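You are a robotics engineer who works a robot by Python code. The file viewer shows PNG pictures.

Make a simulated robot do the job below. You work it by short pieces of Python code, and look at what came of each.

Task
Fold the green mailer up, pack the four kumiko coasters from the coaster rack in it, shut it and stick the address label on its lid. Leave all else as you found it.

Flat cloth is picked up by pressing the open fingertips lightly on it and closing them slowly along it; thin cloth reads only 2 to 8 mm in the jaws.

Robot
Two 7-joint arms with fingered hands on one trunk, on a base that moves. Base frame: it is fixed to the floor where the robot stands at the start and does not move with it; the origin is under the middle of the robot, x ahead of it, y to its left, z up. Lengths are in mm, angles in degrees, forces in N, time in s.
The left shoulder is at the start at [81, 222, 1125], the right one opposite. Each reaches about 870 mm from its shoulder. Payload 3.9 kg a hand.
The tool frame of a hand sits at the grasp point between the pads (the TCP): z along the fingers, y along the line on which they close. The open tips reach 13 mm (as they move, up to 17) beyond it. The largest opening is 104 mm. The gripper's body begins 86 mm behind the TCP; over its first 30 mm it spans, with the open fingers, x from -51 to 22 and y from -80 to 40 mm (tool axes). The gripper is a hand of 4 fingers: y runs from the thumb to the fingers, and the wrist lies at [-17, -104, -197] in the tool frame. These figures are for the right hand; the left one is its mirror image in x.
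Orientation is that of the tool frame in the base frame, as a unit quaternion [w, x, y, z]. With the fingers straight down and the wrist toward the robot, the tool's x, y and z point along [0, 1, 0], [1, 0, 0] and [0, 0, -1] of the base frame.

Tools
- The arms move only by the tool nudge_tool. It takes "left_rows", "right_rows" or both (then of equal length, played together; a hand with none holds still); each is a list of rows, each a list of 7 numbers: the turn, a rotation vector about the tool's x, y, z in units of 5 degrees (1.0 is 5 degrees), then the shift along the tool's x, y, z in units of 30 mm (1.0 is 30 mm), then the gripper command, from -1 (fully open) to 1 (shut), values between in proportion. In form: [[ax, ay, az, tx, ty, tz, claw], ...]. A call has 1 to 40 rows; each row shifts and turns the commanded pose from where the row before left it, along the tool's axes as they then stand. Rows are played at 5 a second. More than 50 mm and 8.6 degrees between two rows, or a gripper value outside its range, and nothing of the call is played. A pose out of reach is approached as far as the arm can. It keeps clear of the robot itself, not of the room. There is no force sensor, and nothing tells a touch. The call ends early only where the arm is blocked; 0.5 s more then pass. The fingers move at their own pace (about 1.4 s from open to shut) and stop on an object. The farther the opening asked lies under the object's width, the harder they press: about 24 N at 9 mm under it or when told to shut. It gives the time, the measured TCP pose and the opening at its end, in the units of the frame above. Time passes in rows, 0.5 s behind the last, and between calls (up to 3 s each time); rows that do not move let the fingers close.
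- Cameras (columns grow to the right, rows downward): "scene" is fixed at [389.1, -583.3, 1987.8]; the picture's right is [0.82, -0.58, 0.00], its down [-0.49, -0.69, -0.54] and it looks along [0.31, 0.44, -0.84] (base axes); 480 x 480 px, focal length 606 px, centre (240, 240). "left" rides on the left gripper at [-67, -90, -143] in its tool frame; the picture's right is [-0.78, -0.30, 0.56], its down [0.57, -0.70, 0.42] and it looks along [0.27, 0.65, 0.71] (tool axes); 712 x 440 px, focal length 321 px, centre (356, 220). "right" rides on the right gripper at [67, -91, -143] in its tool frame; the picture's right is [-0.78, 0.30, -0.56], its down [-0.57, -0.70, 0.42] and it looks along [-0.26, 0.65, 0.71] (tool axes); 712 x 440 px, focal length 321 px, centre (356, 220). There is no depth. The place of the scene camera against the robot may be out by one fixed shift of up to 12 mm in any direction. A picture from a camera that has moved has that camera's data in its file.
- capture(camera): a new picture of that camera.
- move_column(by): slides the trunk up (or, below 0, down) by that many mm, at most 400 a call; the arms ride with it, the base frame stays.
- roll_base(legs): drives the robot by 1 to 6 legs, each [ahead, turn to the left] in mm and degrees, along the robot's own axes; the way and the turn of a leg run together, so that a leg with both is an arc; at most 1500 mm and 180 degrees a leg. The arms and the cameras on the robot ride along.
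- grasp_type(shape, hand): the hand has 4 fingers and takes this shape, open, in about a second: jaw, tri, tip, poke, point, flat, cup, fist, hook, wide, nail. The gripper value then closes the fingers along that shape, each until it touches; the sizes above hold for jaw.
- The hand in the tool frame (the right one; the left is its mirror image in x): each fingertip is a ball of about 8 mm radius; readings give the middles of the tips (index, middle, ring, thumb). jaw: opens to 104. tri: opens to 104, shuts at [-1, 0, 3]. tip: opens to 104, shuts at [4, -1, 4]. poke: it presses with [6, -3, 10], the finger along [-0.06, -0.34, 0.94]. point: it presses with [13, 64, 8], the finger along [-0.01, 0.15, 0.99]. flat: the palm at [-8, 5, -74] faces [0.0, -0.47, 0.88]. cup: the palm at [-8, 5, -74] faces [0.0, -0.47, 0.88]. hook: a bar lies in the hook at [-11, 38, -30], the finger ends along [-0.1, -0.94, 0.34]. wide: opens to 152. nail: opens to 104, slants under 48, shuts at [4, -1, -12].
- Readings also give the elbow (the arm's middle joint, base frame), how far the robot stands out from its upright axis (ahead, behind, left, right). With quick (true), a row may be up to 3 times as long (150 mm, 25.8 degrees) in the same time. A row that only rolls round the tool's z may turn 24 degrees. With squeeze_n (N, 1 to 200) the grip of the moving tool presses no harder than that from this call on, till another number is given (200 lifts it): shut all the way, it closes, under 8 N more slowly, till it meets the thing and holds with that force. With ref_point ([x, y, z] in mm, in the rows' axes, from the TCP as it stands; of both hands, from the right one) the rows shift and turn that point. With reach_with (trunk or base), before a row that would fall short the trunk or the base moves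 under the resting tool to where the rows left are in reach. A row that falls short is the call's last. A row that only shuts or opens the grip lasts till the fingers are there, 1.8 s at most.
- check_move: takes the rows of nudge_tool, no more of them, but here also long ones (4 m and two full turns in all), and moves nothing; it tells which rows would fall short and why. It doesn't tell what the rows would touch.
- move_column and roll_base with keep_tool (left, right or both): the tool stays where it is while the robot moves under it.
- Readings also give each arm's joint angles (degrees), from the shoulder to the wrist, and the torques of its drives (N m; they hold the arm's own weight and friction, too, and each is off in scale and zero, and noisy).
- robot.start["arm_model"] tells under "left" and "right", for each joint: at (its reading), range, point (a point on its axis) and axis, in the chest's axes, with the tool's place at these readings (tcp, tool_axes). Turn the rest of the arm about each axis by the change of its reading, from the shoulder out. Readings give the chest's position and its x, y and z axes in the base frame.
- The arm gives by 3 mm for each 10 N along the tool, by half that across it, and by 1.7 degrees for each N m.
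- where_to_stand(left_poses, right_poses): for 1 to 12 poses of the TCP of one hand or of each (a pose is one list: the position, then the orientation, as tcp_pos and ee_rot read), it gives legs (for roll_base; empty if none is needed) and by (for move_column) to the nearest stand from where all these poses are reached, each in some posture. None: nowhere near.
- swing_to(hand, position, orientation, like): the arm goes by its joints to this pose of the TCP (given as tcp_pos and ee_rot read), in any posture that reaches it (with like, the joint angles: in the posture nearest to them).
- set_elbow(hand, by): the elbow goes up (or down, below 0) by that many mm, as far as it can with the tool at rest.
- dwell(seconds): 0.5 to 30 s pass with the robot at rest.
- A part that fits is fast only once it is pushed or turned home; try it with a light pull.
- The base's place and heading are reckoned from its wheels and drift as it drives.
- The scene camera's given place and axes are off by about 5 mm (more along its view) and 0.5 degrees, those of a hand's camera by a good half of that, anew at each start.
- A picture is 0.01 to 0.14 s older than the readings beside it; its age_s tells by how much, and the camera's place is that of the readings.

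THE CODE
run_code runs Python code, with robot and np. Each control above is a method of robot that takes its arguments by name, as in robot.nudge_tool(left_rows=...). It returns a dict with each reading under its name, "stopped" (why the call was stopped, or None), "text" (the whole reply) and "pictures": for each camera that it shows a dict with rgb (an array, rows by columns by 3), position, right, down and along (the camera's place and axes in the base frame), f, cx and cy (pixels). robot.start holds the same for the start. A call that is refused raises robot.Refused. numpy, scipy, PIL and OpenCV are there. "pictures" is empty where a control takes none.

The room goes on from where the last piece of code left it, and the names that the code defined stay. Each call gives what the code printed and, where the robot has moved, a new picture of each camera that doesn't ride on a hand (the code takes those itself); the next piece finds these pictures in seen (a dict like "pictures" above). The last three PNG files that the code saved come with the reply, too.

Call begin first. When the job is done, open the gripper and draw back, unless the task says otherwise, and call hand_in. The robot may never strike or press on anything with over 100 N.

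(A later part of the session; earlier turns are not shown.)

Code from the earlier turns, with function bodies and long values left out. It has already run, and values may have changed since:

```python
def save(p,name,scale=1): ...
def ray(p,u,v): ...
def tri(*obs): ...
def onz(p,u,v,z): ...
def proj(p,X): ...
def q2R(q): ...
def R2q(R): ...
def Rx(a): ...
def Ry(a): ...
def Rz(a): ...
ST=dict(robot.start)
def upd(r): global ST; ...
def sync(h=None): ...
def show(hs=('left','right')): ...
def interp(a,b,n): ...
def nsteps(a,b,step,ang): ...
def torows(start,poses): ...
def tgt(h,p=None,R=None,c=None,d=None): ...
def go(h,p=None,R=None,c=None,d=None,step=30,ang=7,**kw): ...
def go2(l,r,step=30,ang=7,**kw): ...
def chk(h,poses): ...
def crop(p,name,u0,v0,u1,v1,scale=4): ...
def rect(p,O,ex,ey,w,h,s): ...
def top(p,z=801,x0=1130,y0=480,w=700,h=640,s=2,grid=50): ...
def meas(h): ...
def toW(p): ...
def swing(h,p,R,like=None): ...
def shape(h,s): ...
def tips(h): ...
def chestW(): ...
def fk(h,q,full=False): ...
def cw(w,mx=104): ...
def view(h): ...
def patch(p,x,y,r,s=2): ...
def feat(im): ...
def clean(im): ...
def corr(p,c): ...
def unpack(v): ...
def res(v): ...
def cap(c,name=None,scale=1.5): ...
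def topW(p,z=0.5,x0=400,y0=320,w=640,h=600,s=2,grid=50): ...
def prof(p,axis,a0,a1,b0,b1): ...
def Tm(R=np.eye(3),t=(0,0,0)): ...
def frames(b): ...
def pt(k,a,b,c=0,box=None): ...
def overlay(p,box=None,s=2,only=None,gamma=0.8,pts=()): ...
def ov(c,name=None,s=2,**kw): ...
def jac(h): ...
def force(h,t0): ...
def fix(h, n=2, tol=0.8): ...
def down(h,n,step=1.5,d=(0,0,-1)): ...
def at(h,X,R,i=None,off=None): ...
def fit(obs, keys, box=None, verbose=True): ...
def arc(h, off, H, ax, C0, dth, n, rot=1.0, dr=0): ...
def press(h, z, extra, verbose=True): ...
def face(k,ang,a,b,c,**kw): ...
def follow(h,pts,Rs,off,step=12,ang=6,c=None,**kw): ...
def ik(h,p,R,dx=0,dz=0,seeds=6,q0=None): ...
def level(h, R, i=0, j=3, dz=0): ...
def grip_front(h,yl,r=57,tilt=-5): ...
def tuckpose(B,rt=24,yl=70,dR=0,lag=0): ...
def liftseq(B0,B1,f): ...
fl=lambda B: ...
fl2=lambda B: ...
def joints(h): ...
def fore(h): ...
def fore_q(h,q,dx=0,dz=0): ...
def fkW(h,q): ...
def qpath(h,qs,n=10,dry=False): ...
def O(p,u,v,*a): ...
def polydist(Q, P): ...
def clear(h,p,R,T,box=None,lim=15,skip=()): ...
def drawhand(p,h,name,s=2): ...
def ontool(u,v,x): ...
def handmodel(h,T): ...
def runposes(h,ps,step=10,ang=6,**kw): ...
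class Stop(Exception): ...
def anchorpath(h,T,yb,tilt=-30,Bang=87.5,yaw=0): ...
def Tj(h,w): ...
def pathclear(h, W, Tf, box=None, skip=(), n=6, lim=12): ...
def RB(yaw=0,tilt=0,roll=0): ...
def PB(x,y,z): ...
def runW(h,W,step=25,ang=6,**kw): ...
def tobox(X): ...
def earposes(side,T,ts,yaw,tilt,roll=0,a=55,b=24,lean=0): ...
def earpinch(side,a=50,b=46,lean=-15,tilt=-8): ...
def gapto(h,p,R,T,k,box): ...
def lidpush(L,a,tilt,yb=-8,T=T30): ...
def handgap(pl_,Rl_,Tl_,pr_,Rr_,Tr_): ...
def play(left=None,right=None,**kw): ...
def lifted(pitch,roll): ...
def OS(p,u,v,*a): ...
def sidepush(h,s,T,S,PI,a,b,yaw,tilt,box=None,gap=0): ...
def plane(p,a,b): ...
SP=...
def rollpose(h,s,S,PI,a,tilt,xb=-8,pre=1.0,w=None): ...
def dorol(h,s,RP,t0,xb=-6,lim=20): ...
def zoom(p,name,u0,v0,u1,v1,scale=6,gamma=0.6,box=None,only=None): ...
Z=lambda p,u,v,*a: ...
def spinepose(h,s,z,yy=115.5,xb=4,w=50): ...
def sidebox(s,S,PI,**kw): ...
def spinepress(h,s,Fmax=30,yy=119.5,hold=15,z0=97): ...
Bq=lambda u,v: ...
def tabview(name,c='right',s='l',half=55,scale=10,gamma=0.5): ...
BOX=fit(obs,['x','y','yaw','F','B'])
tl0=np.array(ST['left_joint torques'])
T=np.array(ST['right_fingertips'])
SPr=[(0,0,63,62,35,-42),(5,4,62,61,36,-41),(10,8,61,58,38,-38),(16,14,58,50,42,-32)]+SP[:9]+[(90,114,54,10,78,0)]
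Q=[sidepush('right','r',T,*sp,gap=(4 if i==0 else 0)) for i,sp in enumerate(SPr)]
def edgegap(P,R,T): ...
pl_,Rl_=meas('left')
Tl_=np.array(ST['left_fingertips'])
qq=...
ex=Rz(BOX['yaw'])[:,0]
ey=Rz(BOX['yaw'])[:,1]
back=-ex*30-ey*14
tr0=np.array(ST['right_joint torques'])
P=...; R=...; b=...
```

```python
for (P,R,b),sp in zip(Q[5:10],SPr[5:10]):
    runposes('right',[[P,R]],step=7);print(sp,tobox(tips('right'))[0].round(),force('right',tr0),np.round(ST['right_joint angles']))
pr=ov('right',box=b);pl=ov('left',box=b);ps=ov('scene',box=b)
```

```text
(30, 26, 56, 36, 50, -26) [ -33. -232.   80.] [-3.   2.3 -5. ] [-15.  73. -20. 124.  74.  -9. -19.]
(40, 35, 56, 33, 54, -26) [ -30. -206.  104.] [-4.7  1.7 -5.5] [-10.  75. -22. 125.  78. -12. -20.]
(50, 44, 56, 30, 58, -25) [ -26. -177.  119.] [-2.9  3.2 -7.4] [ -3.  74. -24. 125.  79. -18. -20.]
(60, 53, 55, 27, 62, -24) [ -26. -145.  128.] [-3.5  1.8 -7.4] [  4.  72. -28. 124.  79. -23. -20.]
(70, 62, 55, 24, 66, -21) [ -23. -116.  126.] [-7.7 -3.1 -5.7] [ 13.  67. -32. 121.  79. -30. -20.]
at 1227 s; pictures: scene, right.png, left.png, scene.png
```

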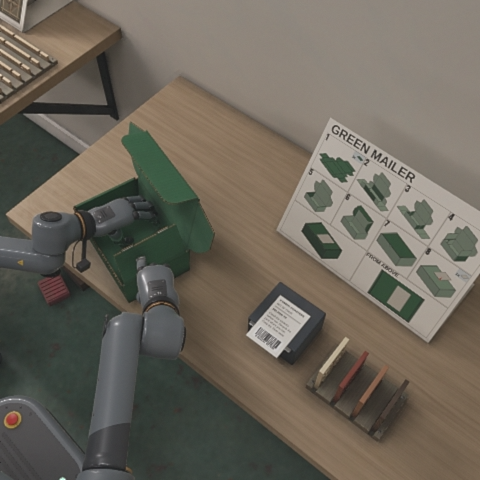

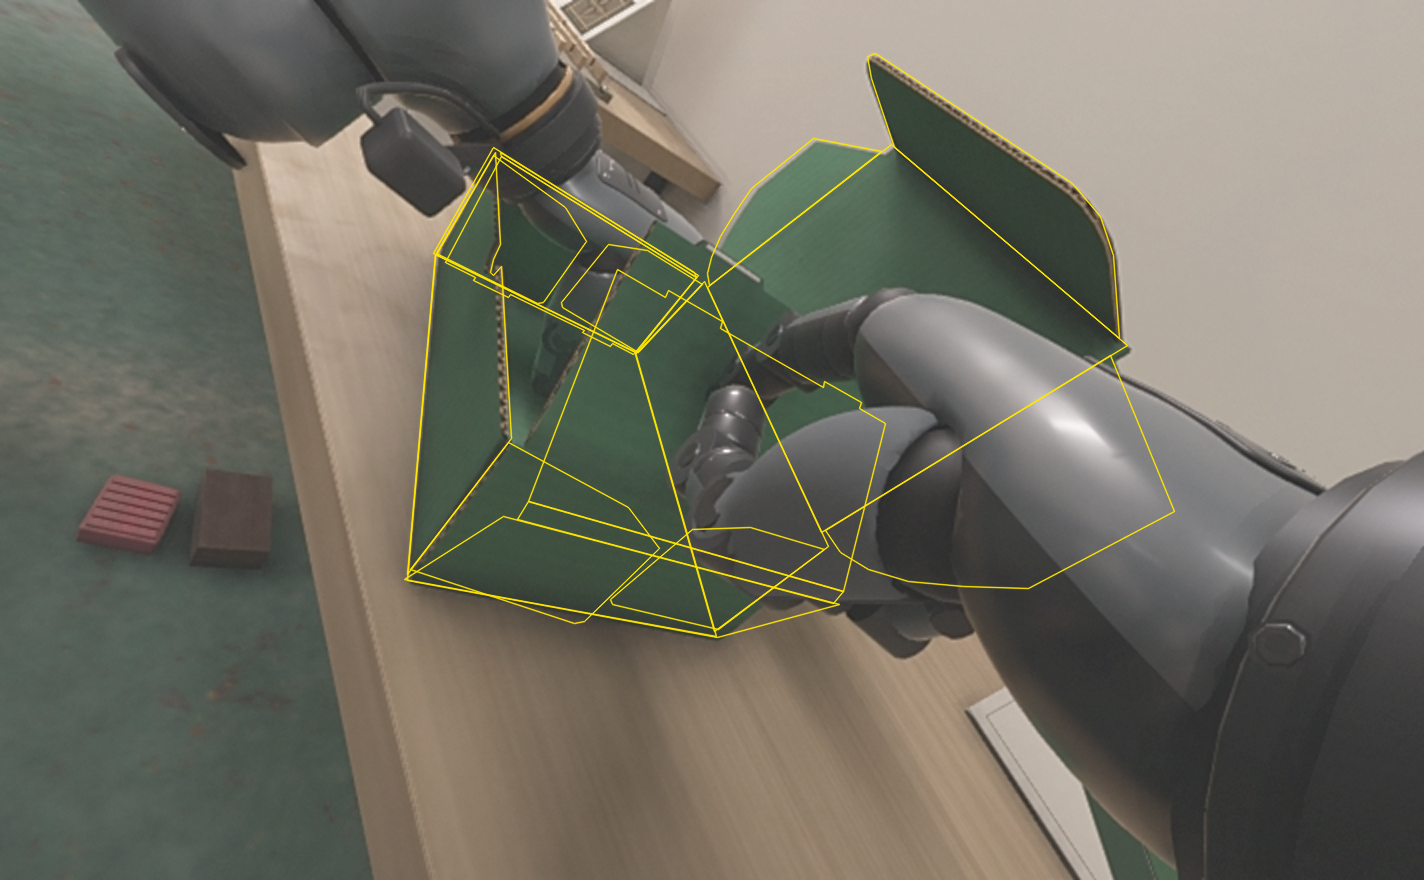

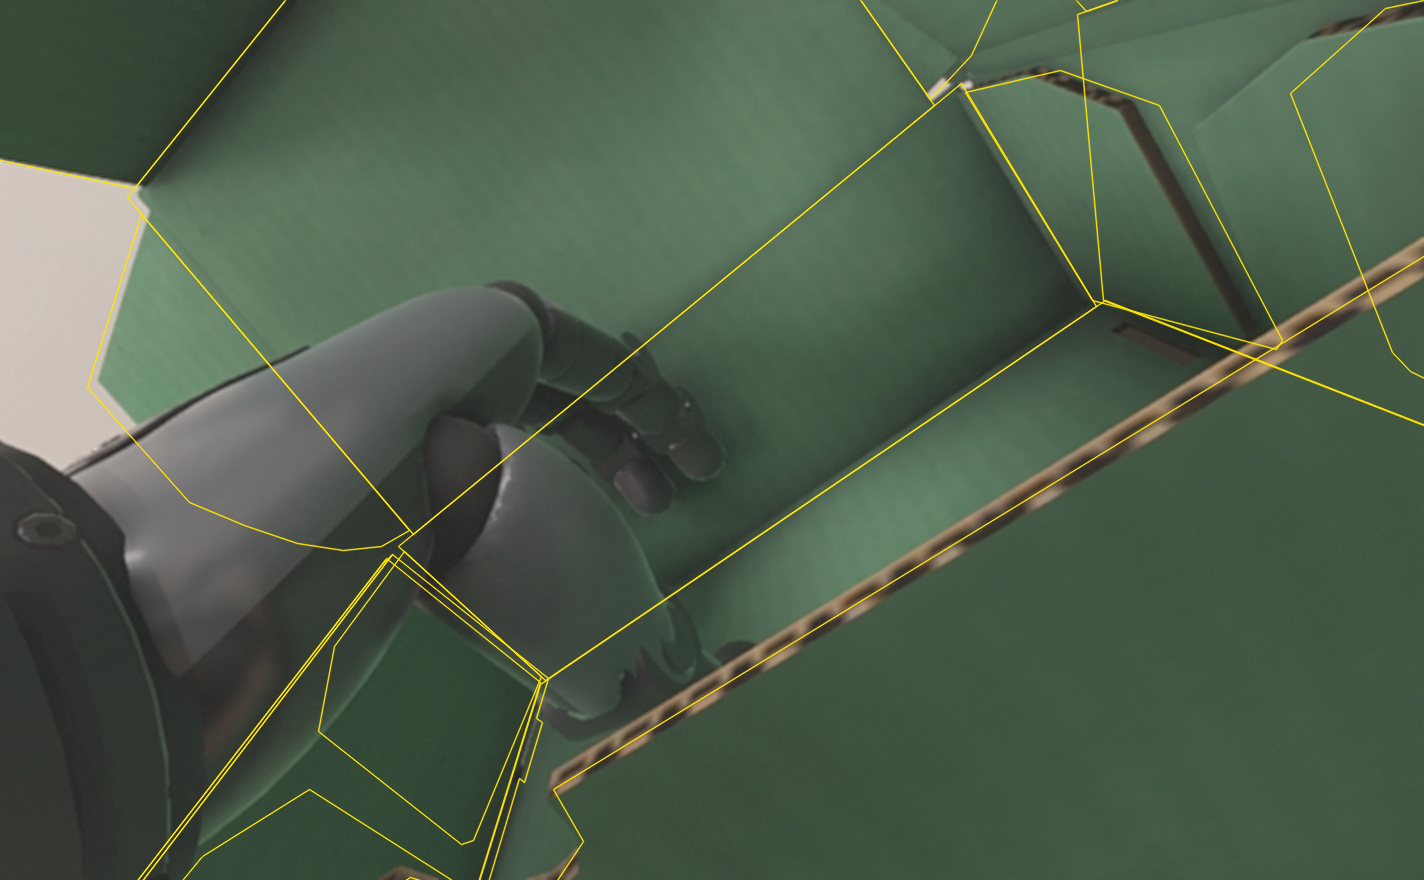

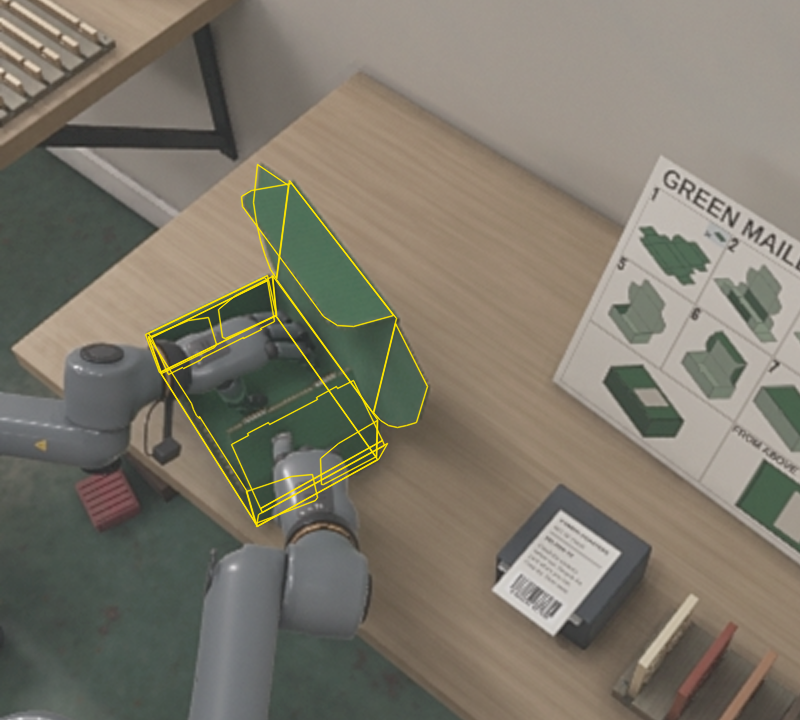

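```python
obs=[O(pr,655,222,'Ir',74.8,-71,-1.4),O(pr,510,441,'Sr',77.2,-77.5,-1.4),OS(ps,228,432,'Ir',74.8,-71),OS(ps,353,373,'Ir',74.8,71),O(pr,408,578,'Sr',0,-77.5),O(pr,716,636,'Sr',0,77.5)]
bb=fit(obs,['Sr','Ir','x','y','yaw'],box=dict(BOX,Sr=88,Pr=18,Ir=18))
f=frames(bb)['Ir'];print((tips('right')[0]-f[:3,3])@f[:3,:3],gapto('right',*meas('right'),np.array(ST['right_fingertips']),'Ir',bb))
print(np.array(ST['right_fingertips']),force('left',tl0))
```

```text
{'Sr': 89.5, 'Ir': 0.6, 'x': -40.8, 'y': 5.4, 'yaw': -12.4} res [ 1.7 -2.3 -0.3  1.4  0.2  0.7 -0.3 -1.8 -0.9 -0.6  1.   0.4]
[ 40.8 -23.4 -11.3] 1.646242265797465
[[ 13.3  61.8  -1. ]
 [-11.8  -8.  -55.6]
 [-30.2  -9.1 -60.7]
 [ 18.6  30.3 -25.5]] [ 3.   1.7 13.4]
at 1227 s; pictures: none, as the robot has not moved
```

```python
BOX.update(x=-41.3,y=5.2,yaw=-12.2,Sr=90,EFr=90,EBr=90)
T=np.array(ST['right_fingertips'])
SP2=[(90,32,43,22,68,-20),(90,45,47,20,70,-18),(90,60,51,18,72,-15),(90,76,54,16,74,-12),(90,90,55,12,76,-8),(90,102,55,10,78,-4),(90,116,54,8,80,0)]
Q2=[sidepush('right','r',T,*sp) for sp in SP2]
pl_,Rl_=meas('left');Tl_=np.array(ST['left_fingertips'])
for sp,(P,R,b) in zip(SP2,Q2):
    print(sp,tobox(P+R@T[0]).round(),clear('right',P,R,T,b,lim=8),handgap(pl_,Rl_,Tl_,P,R,T),gapto('left',pl_,Rl_,Tl_,'Ir',b).round())
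tr0=np.array(ST['right_joint torques'])
for (P,R,b),sp in zip(Q2[:4],SP2[:4]):
    runposes('right',[[P,R]],step=6);print(sp,tobox(tips('right'))[0].round(),force('right',tr0))
pr=ov('right',box=b);pl=ov('left',box=b);ps=ov('scene',box=b)
```

```text
(90, 32, 43, 22, 68, -20) [ -22. -104.  125.] {'Ir': (0, 'idx')} 85 43.0
(90, 45, 47, 20, 70, -18) [-20. -92. 123.] {'Ir': (0, 'idx')} 72 36.0
(90, 60, 51, 18, 72, -15) [-18. -78. 117.] {'Ir': (0, 'idx')} 57 29.0
(90, 76, 54, 16, 74, -12) [-16. -66. 105.] {'Ir': (0, 'idx')} 46 28.0
(90, 90, 55, 12, 76, -8) [-12. -61.  91.] {'Ir': (0, 'idx')} 43 27.0
(90, 102, 55, 10, 78, -4) [-10. -59.  79.] {'Ir': (0, 'idx')} 44 31.0
(90, 116, 54, 8, 80, 0) [ -8. -62.  65.] {'Pr': (6, 'thumb'), 'Ir': (0, 'idx')} 47 39.0
(90, 32, 43, 22, 68, -20) [ -18. -104.  122.] [-5.5 -3.5  3.1]
(90, 45, 47, 20, 70, -18) [-16. -90. 124.] [-2.4 -1.   1.3]
(90, 60, 51, 18, 72, -15) [-16. -79. 113.] [-5.8 -4.3  3. ]
(90, 76, 54, 16, 74, -12) [-13. -65. 103.] [-8.7 -6.1  3.8]
at 1231 s; pictures: scene, right.png, left.png, scene.png
```

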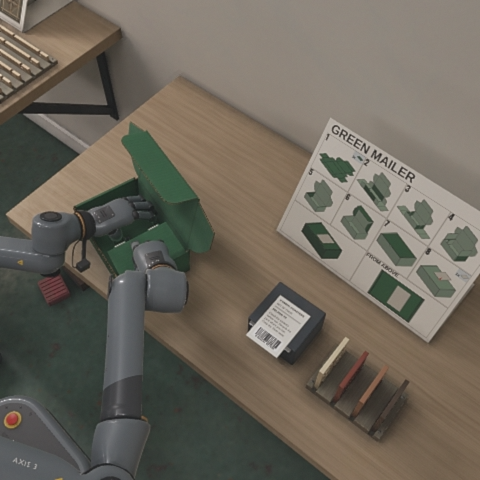

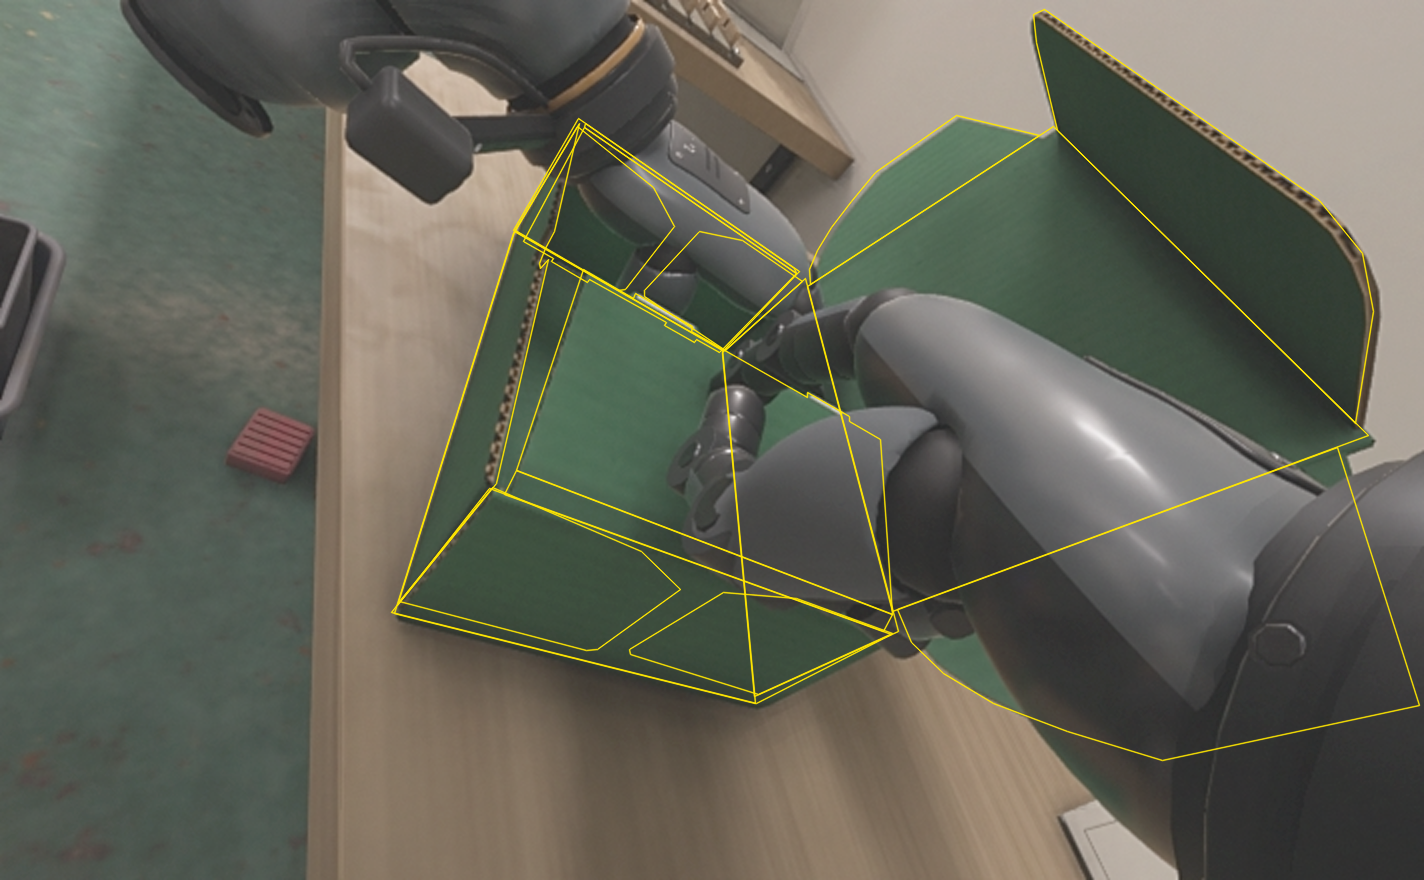

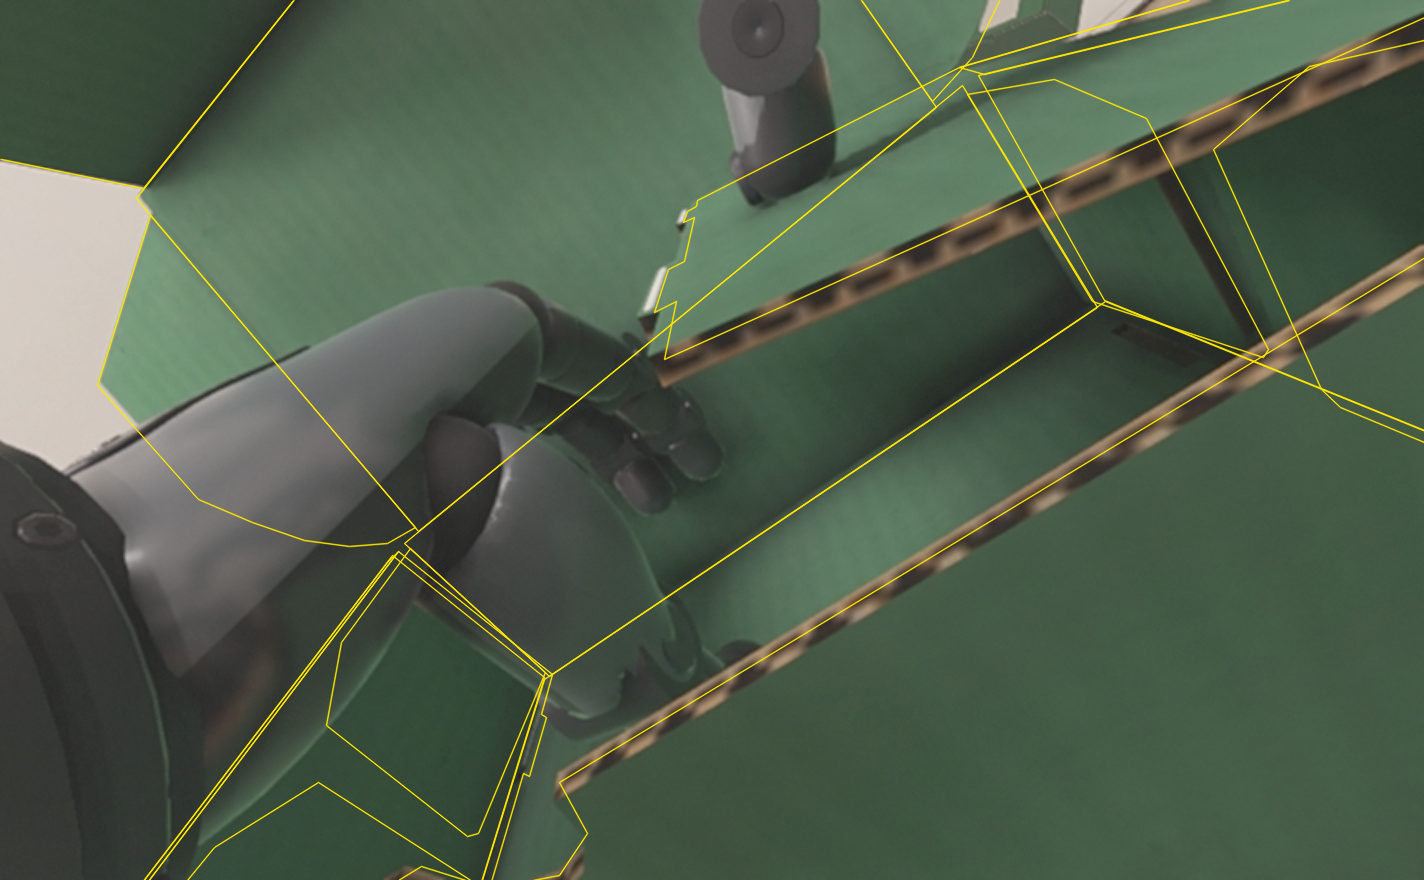

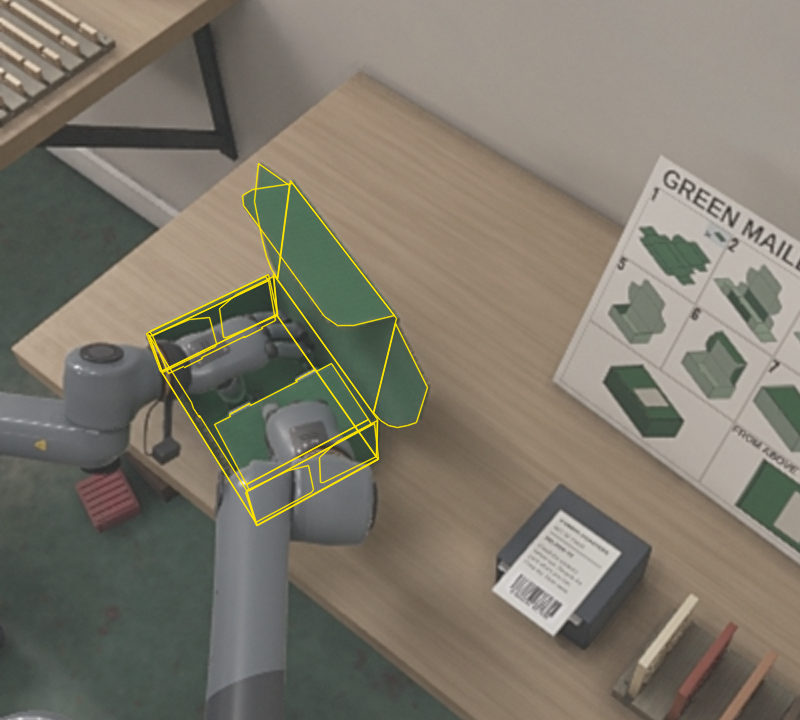

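```python
tr0=np.array(ST['right_joint torques'])
for (P,R,b),sp in zip(Q2[4:],SP2[4:]):
    runposes('right',[[P,R]],step=4);F=force('right',tr0);print(sp,tobox(tips('right'))[0].round(),F)
    if np.linalg.norm(F)>14: break
pr=ov('right',box=b);pl=ov('left',box=b);ps=ov('scene',box=b)
```

```text
(90, 90, 55, 12, 76, -8) [-11. -61.  89.] [ 0.3  2.1 -0.2]
(90, 102, 55, 10, 78, -4) [ -5. -57.  77.] [ 1.6  1.7 -2.4]
(90, 116, 54, 8, 80, 0) [ -5. -59.  65.] [-0.4  0.7 -0.5]
at 1234 s; pictures: scene, right.png, left.png, scene.png
```

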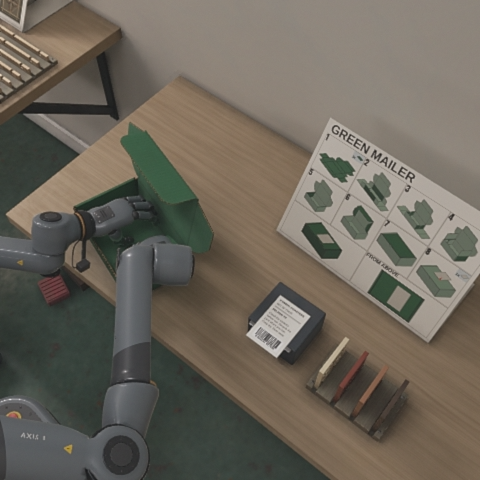

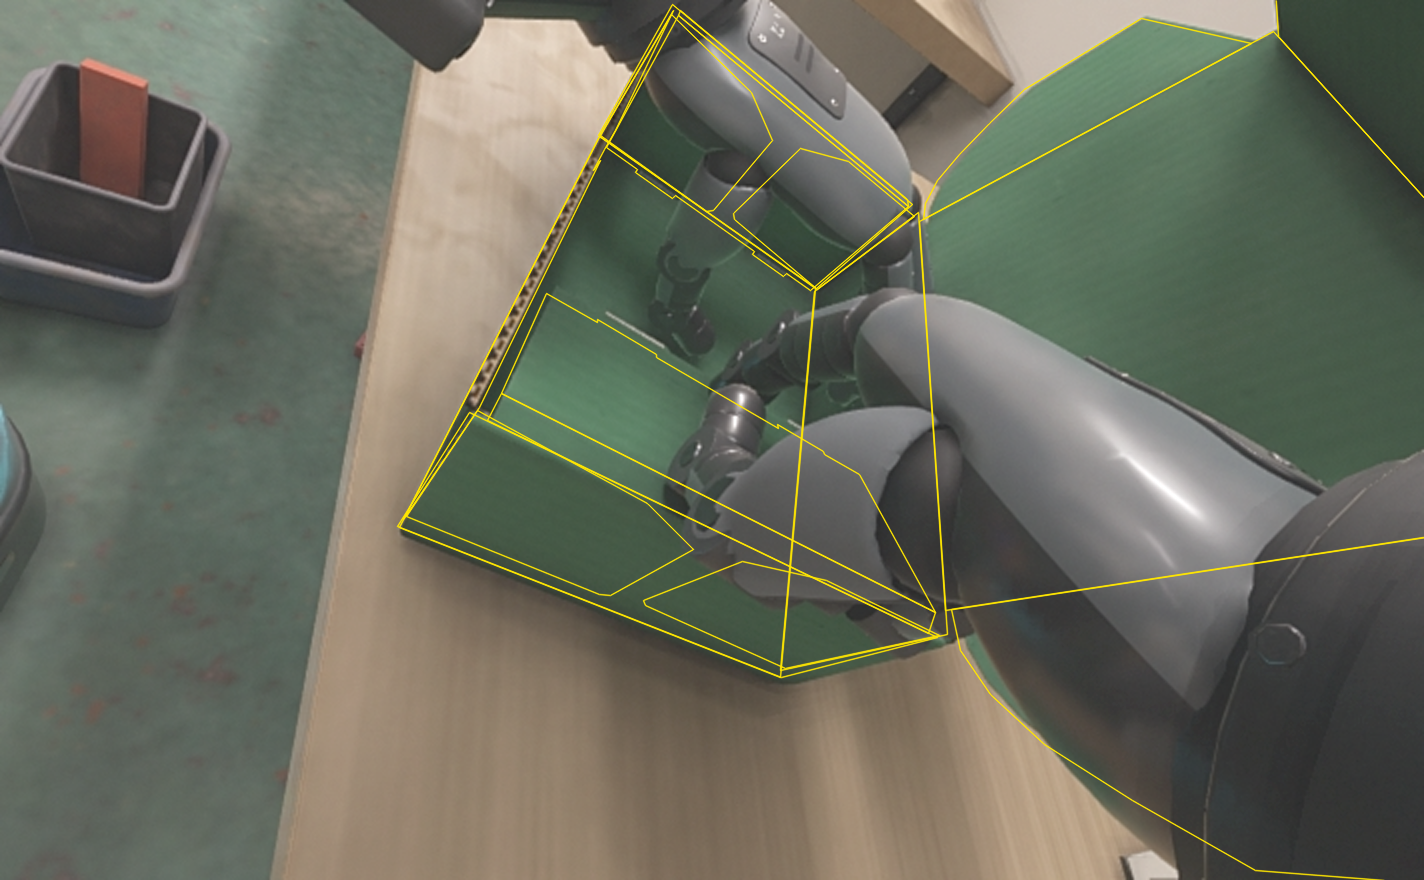

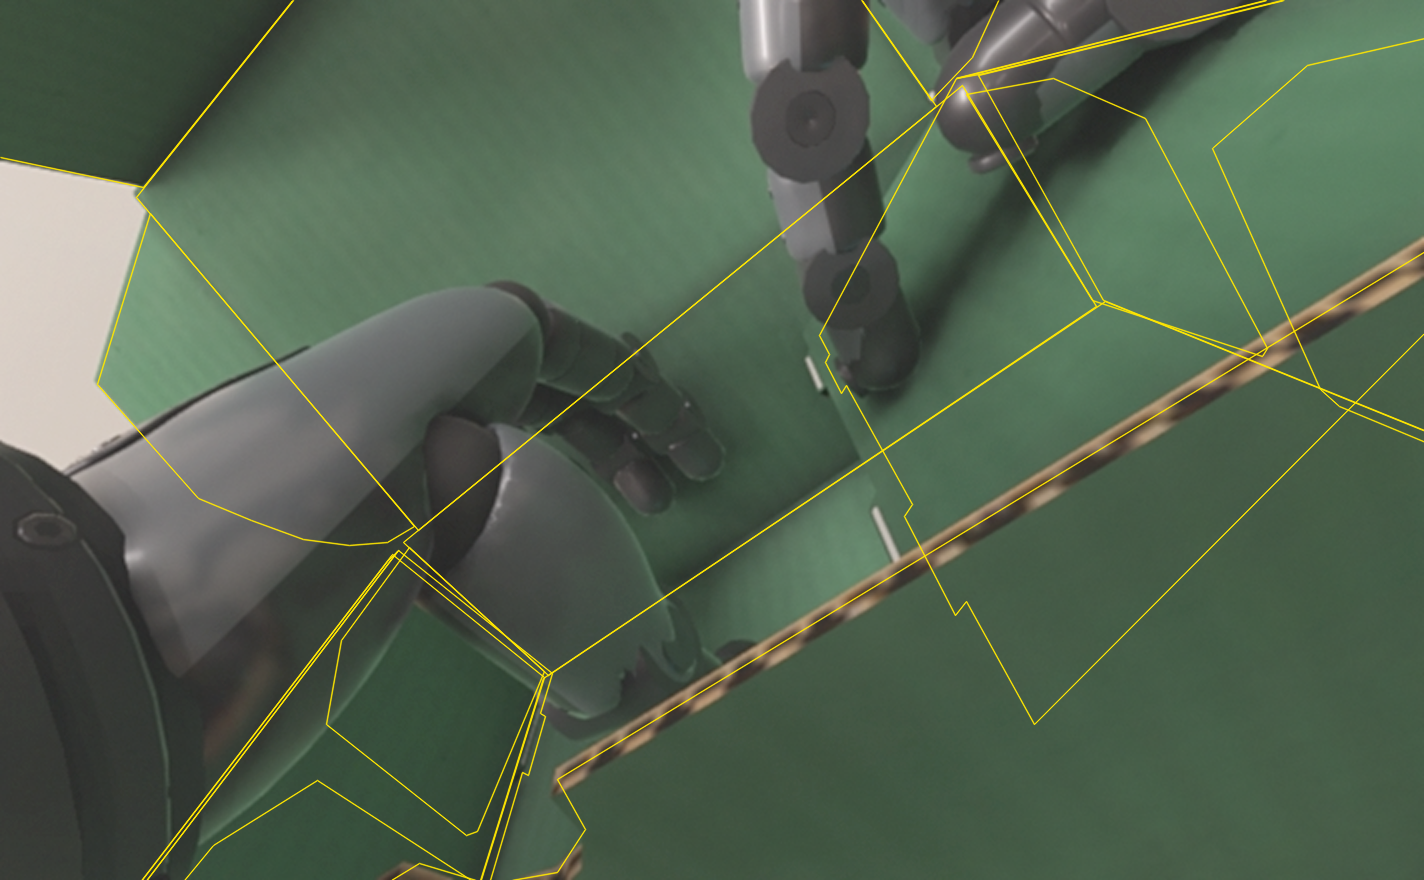

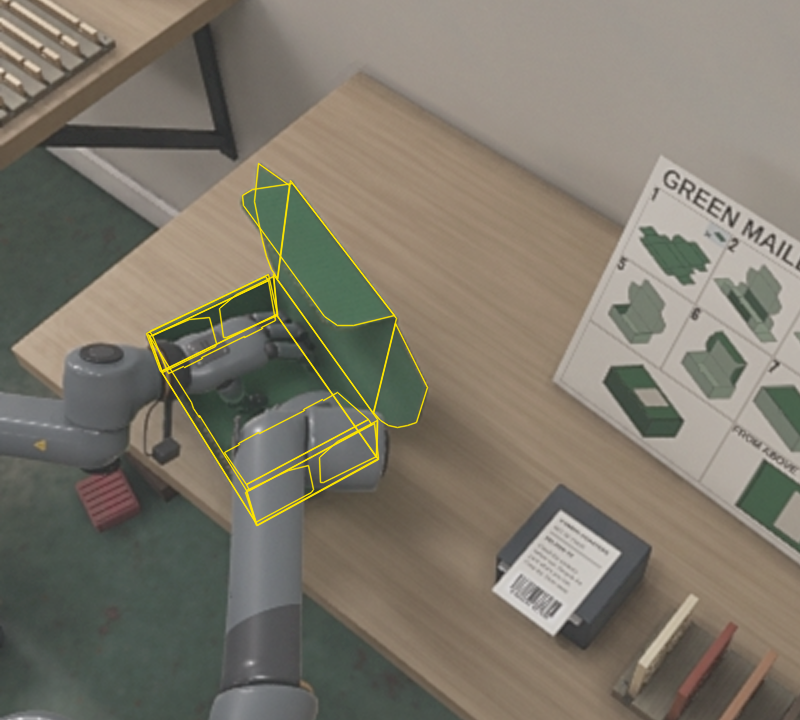

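```python
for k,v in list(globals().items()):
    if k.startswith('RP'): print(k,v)
upd(robot.dwell(seconds=25))
P,R,b=Q2[4];runposes('right',[[Q2[5][0],Q2[5][1]],[P,R],[P+[0,0,60],R]],step=10)
print(force('left',tl0))
pr=ov('right',box=sidebox('r',75,90));ps=ov('scene',box=sidebox('r',75,90))
```

```text
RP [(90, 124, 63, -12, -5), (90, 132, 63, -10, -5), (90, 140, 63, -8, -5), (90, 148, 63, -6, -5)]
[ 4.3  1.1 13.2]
at 1262 s; pictures: scene, right.png, scene.png
```

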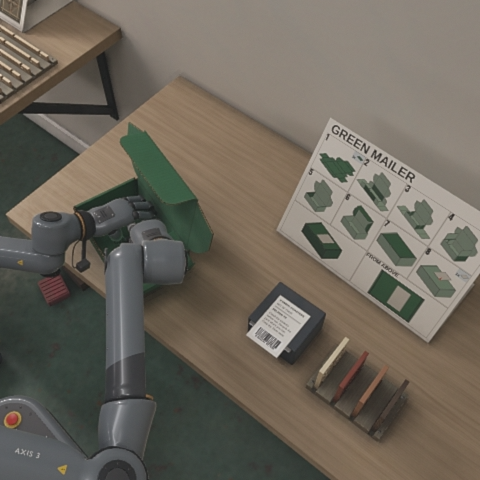

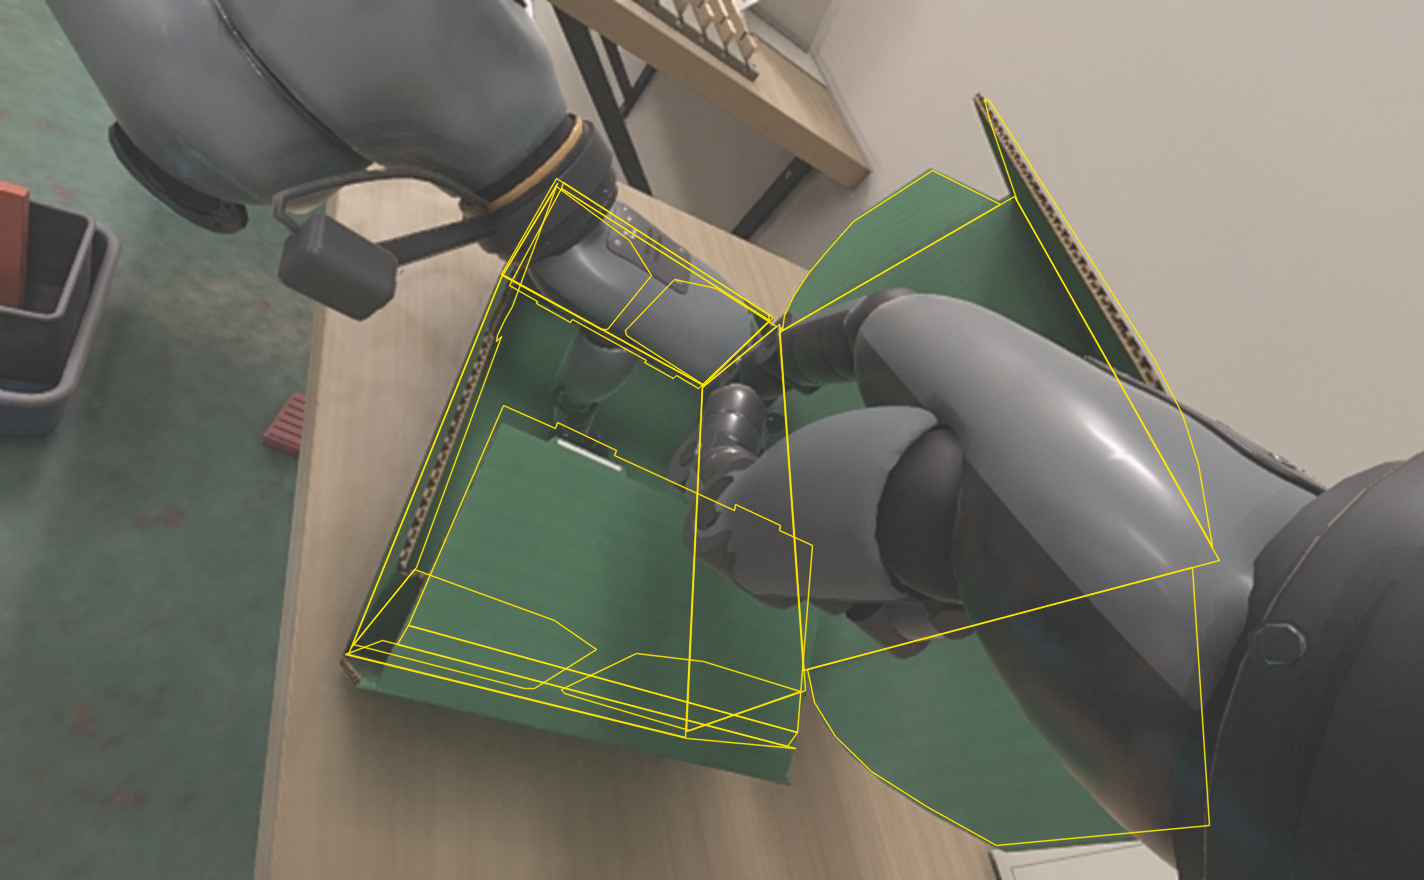

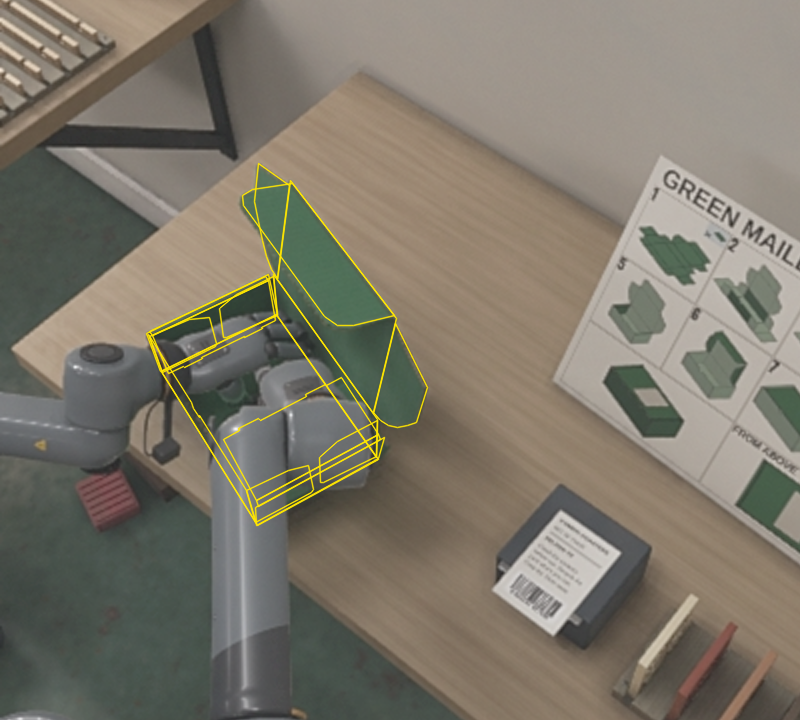

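```python
obs=[O(pr,503,424,'Ir',74.8,-71,-1.4),O(pr,360,688,'Sr',77.2,-77.5,-1.4),O(pr,790,783,'Sr',77.2,77.5,-1.4)]
bb=fit(obs,['Sr','Ir'],box=dict(BOX,Sr=65,Pr=45,Ir=45));S0=bb['Sr'];PI0=45+bb['Ir']
RP=[(S0,PI0,48,-28,-3),(74,PI0+2,51,-24,0),(83,96,54,-20,0),(89,105,57,-17,-1),(90,115,61,-14,-4),(90,124,63,-12,-5),(90,132,63,-10,-5),(90,140,63,-8,-5),(90,148,63,-6,-5),(90,156,62,-4,-5),(90,164,61,-3,-4),(90,172,60,-2,-2),(90,179,59,-2,0)]
pl_,Rl_=meas('left');Tl_=np.array(ST['left_fingertips']);qq=ST['right_joint angles']
for S,PI,a,t,pre in RP:
    P,R,w,b=rollpose('right','r',S,PI,a,t,pre=pre,xb=-3);Tr=Tj('right',w)
    e=ik('right',P,R,q0=qq,seeds=1);qq=e[1]
    print((S,PI),w,tobox(P+Tr@R.T)[[1,3]].round().tolist(),clear('right',P,R,Tr,b,lim=8),handgap(pl_,Rl_,Tl_,P,R,Tr),e[0],e[2])
```

```text
{'Sr': 66.8, 'Ir': 43.7} res [ 0.6  0.9  1.1 -0.6 -0.   0.7]
(66.8, 88.7) 50.0 [[9.0, -109.0, 106.0], [-3.0, -168.0, 76.0]] {'Sr': (8, 'thumb'), 'Pr': (8, 'thumb'), 'Ir': (0, 'idx')} 87 0.0 41.6
(74, 90.7) 50.0 [[9.0, -92.0, 103.0], [-3.0, -153.0, 77.0]] {'Sr': (1, 'thumb'), 'Pr': (1, 'thumb'), 'Ir': (0, 'idx')} 70 0.0 47.1
(83, 96) 55.0 [[9.0, -72.0, 92.0], [-3.0, -139.0, 69.0]] {'Sr': (0, 'thumb'), 'Pr': (2, 'thumb'), 'Ir': (-1, 'idx')} 50 0.0 48.3
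(89, 105) 61.0 [[9.0, -59.0, 76.0], [-3.0, -133.0, 55.0]] {'EFr': (5, 'thumb'), 'Sr': (1, 'thumb'), 'Ir': (-1, 'idx')} 37 0.0 49.3
(90, 115) 65.0 [[8.0, -55.0, 63.0], [-3.0, -134.0, 44.0]] {'EFr': (7, 'thumb'), 'Sr': (4, 'thumb'), 'Ir': (0, 'idx')} 33 0.0 49.9
(90, 124) 64.0 [[8.0, -57.0, 53.0], [-3.0, -135.0, 36.0]] {'EFr': (8, 'thumb'), 'Sr': (5, 'thumb'), 'Ir': (0, 'idx')} 35 0.0 50.5
(90, 132) 60.0 [[9.0, -61.0, 44.0], [-3.0, -136.0, 32.0]] {'Sr': (5, 'thumb'), 'Ir': (0, 'idx')} 38 0.0 50.9
(90, 140) 54.0 [[9.0, -66.0, 37.0], [-3.0, -136.0, 28.0]] {'Sr': (5, 'thumb'), 'Ir': (-1, 'idx')} 43 0.0 51.1
(90, 148) 47.0 [[9.0, -72.0, 30.0], [-3.0, -135.0, 25.0]] {'EFr': (8, 'thumb'), 'Sr': (5, 'thumb'), 'Ir': (-1, 'idx')} 48 0.0 51.3
(90, 156) 40.0 [[9.0, -80.0, 25.0], [-3.0, -136.0, 23.0]] {'Sr': (5, 'thumb'), 'Ir': (-1, 'idx')} 52 0.0 51.3
(90, 164) 30.0 [[8.0, -88.0, 21.0], [-3.0, -134.0, 21.0]] {'EFr': (7, 'thumb'), 'Sr': (4, 'thumb'), 'Ir': (-1, 'idx')} 56 0.0 51.3
(90, 172) 19.0 [[7.0, -96.0, 19.0], [-3.0, -132.0, 19.0]] {'EFr': (5, 'thumb'), 'EBr': (7, 'thumb'), 'Sr': (2, 'thumb'), 'Ir': (0, 'idx')} 60 0.0 51.2
(90, 179) 10.0 [[8.0, -103.0, 18.0], [-3.0, -130.0, 18.0]] {'EFr': (3, 'thumb'), 'EBr': (5, 'mid'), 'Sr': (0, 'thumb'), 'Ir': (0, 'idx')} 67 0.0 51.2
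at 1262 s; pictures: none, as the robot has not moved
```

```python
RP=[(S0,PI0,58,-30,-4),(74,PI0+2,58,-27,-3),(83,96,59,-22,-3),(89,105,60,-17,-4),(90,115,61,-14,-5)]
q0=rollpose('right','r',*RP[0][:4],pre=RP[0][4],xb=-3);sync('right')
up=[q0[0]+np.array([0,0,45])-ey*8,q0[1]]
print(clear('right',up[0],up[1],Tj('right',104),q0[3]),clear('right',up[0],up[1],T,q0[3]))
runposes('right',[up],step=15);shape('right','jaw');go('right',c=cw(q0[2]));upd(robot.dwell(seconds=0.6))
go('right',p=q0[0]+[0,0,6],step=10);fix('right');print(tobox(tips('right')).round())
tr0=np.array(ST['right_joint torques'])
b=dorol('right','r',RP,tr0,xb=-3)
pr=ov('right',box=b);pl=ov('left',box=b)
```

```text
{} {}
[[ -11. -102.  116.]
 [  10. -101.  117.]
 [  32. -102.  119.]
 [  -3. -168.   79.]]
88.7 61.0 60.3 [ 2.9  2.6 -0.7] [[10.0, -101.0, 112.0], [-3.0, -168.0, 74.0]] [ 0.4 -1.9  1.3]
90.7 61.0 60.5 [ 1.4  1.9 -0.2] [[8.0, -89.0, 106.0], [-4.0, -157.0, 72.0]] [-1.5 -3.1  1.6]
96 64.0 61.4 [-2.3 -1.6  2.4] [[10.0, -69.0, 95.0], [-3.0, -143.0, 65.0]] [-0.2 -2.3  2.5]
105 67.0 65.2 [-1.5 -1.3  3. ] [[6.0, -58.0, 76.0], [-5.0, -140.0, 53.0]] [-2.5 -3.1  0.3]
115 66.0 64.8 [-2.9 -0.9  2.9] [[7.0, -58.0, 64.0], [-4.0, -139.0, 45.0]] [-1.5 -3.1  0. ]
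at 1275 s; pictures: scene, right.png, left.png
```

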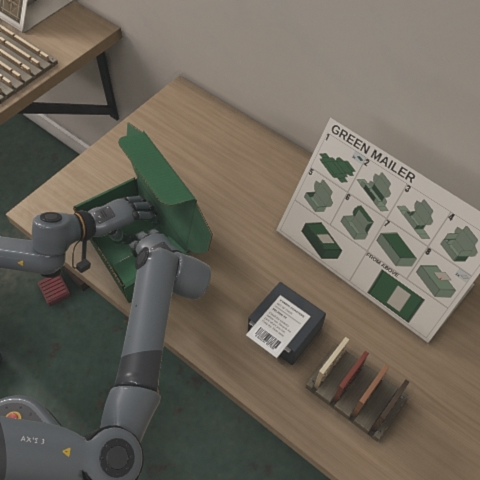

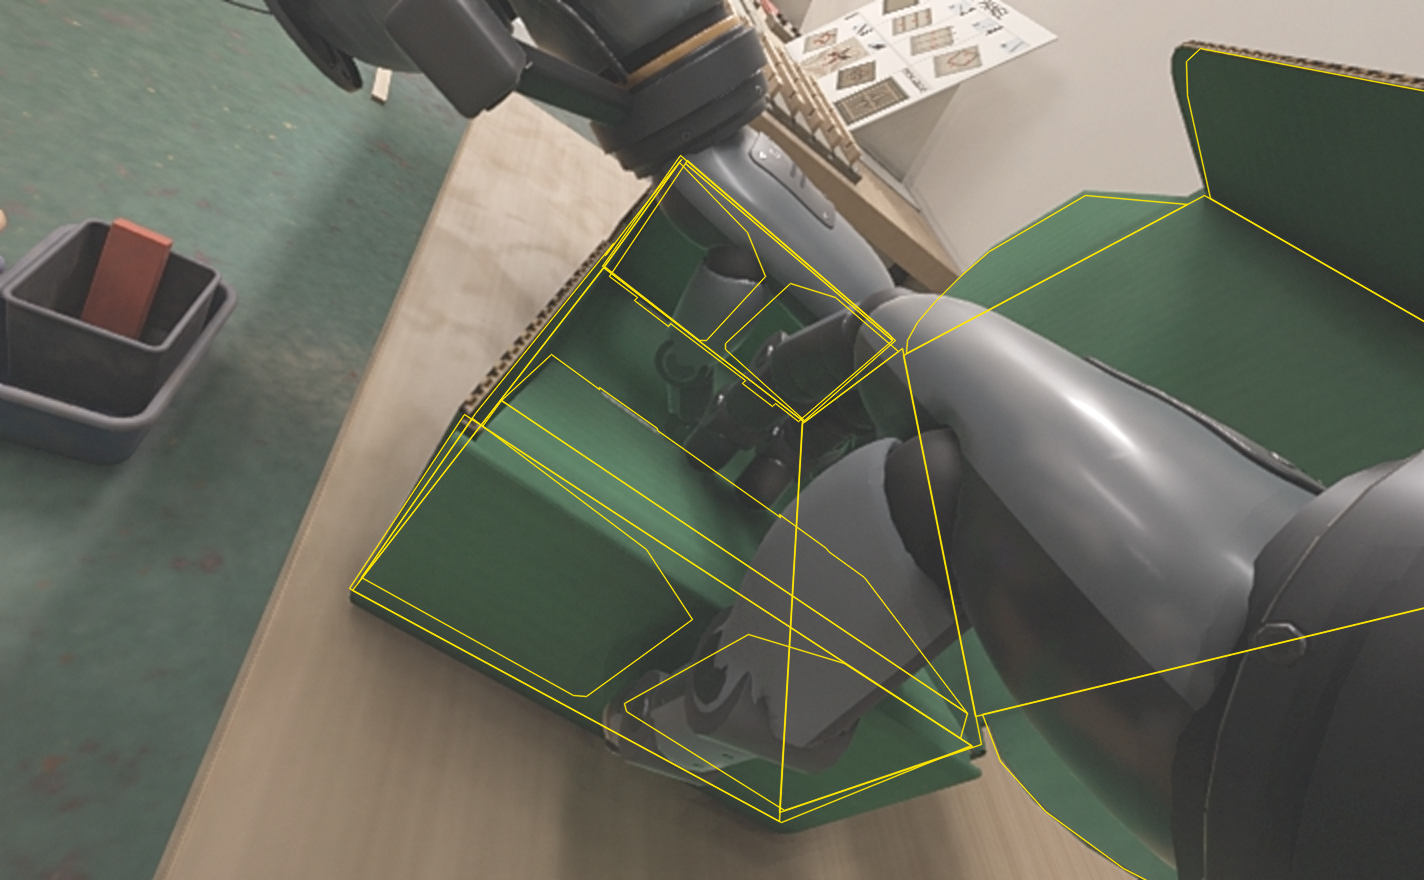

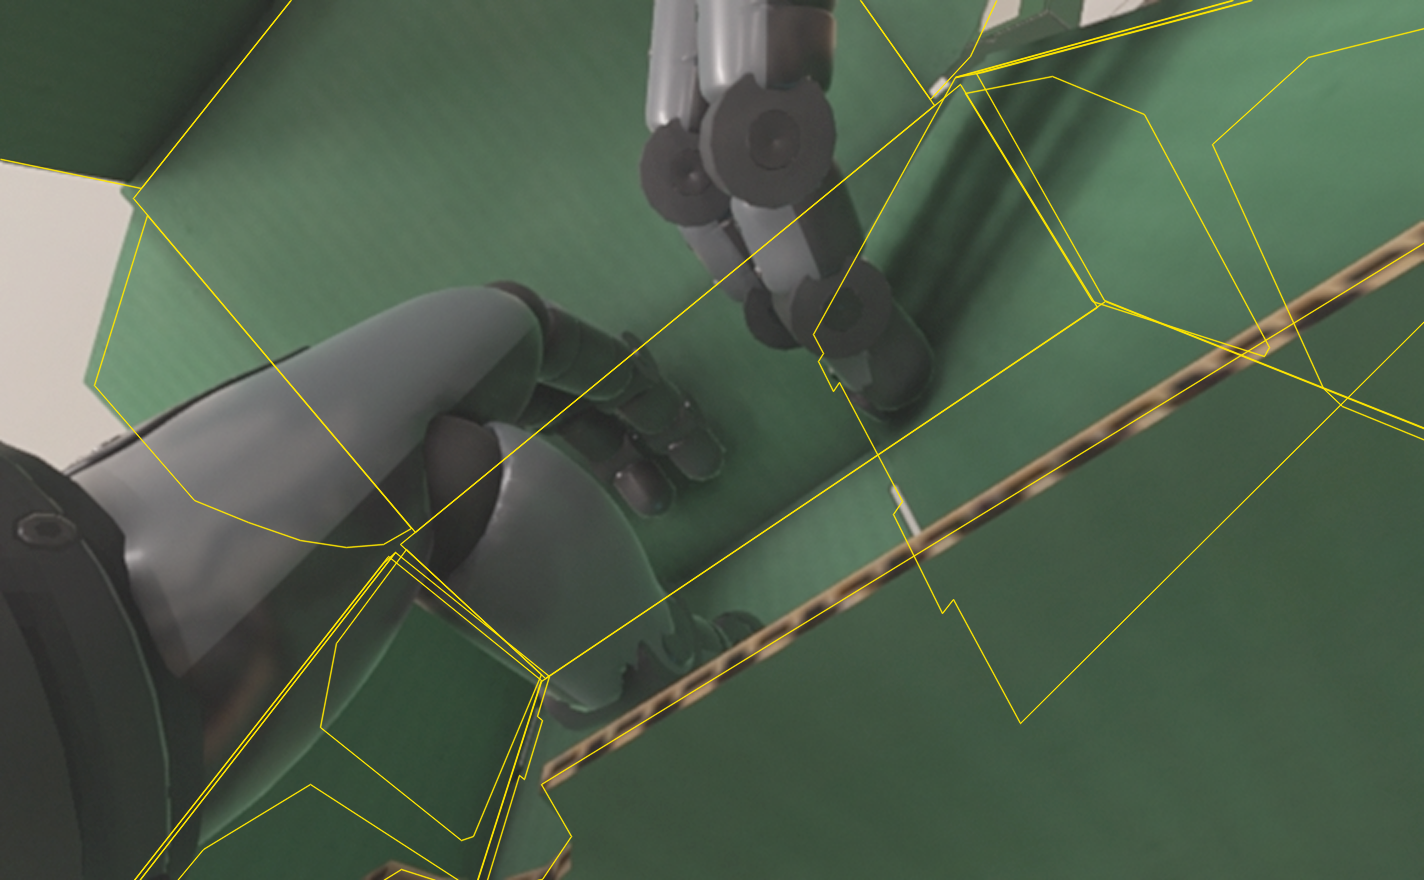

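```python
RP=[(90,124,62,-12,-2),(90,132,63,-10,-2),(90,140,63,-8,-2),(90,148,63,-6,-2),(90,156,62,-4,-2)]
b=dorol('right','r',RP,tr0,xb=-3)
pr=ov('right',box=b);pl=ov('left',box=b)
```

```text
124 60.0 59.2 [-2.8 -1.3  2.3] [[8.0, -60.0, 54.0], [-4.0, -135.0, 39.0]] [-1.7 -2.   1.3]
132 56.0 52.3 [-4.6 -4.4  6.4] [[8.0, -65.0, 47.0], [-3.0, -132.0, 36.0]] [-1.6 -3.   2.6]
140 51.0 48.7 [-4.1 -3.3  5. ] [[6.0, -69.0, 40.0], [-5.0, -133.0, 31.0]] [-2.9 -1.8  3.1]
148 44.0 41.0 [-3.6 -2.3  4.7] [[6.0, -76.0, 34.0], [-5.0, -130.0, 29.0]] [-2.9 -1.4  3.1]
156 37.0 34.0 [-5.6 -3.2  5.8] [[8.0, -85.0, 28.0], [-3.0, -132.0, 26.0]] [-1.  -3.3  1. ]
at 1279 s; pictures: scene, right.png, left.png
```

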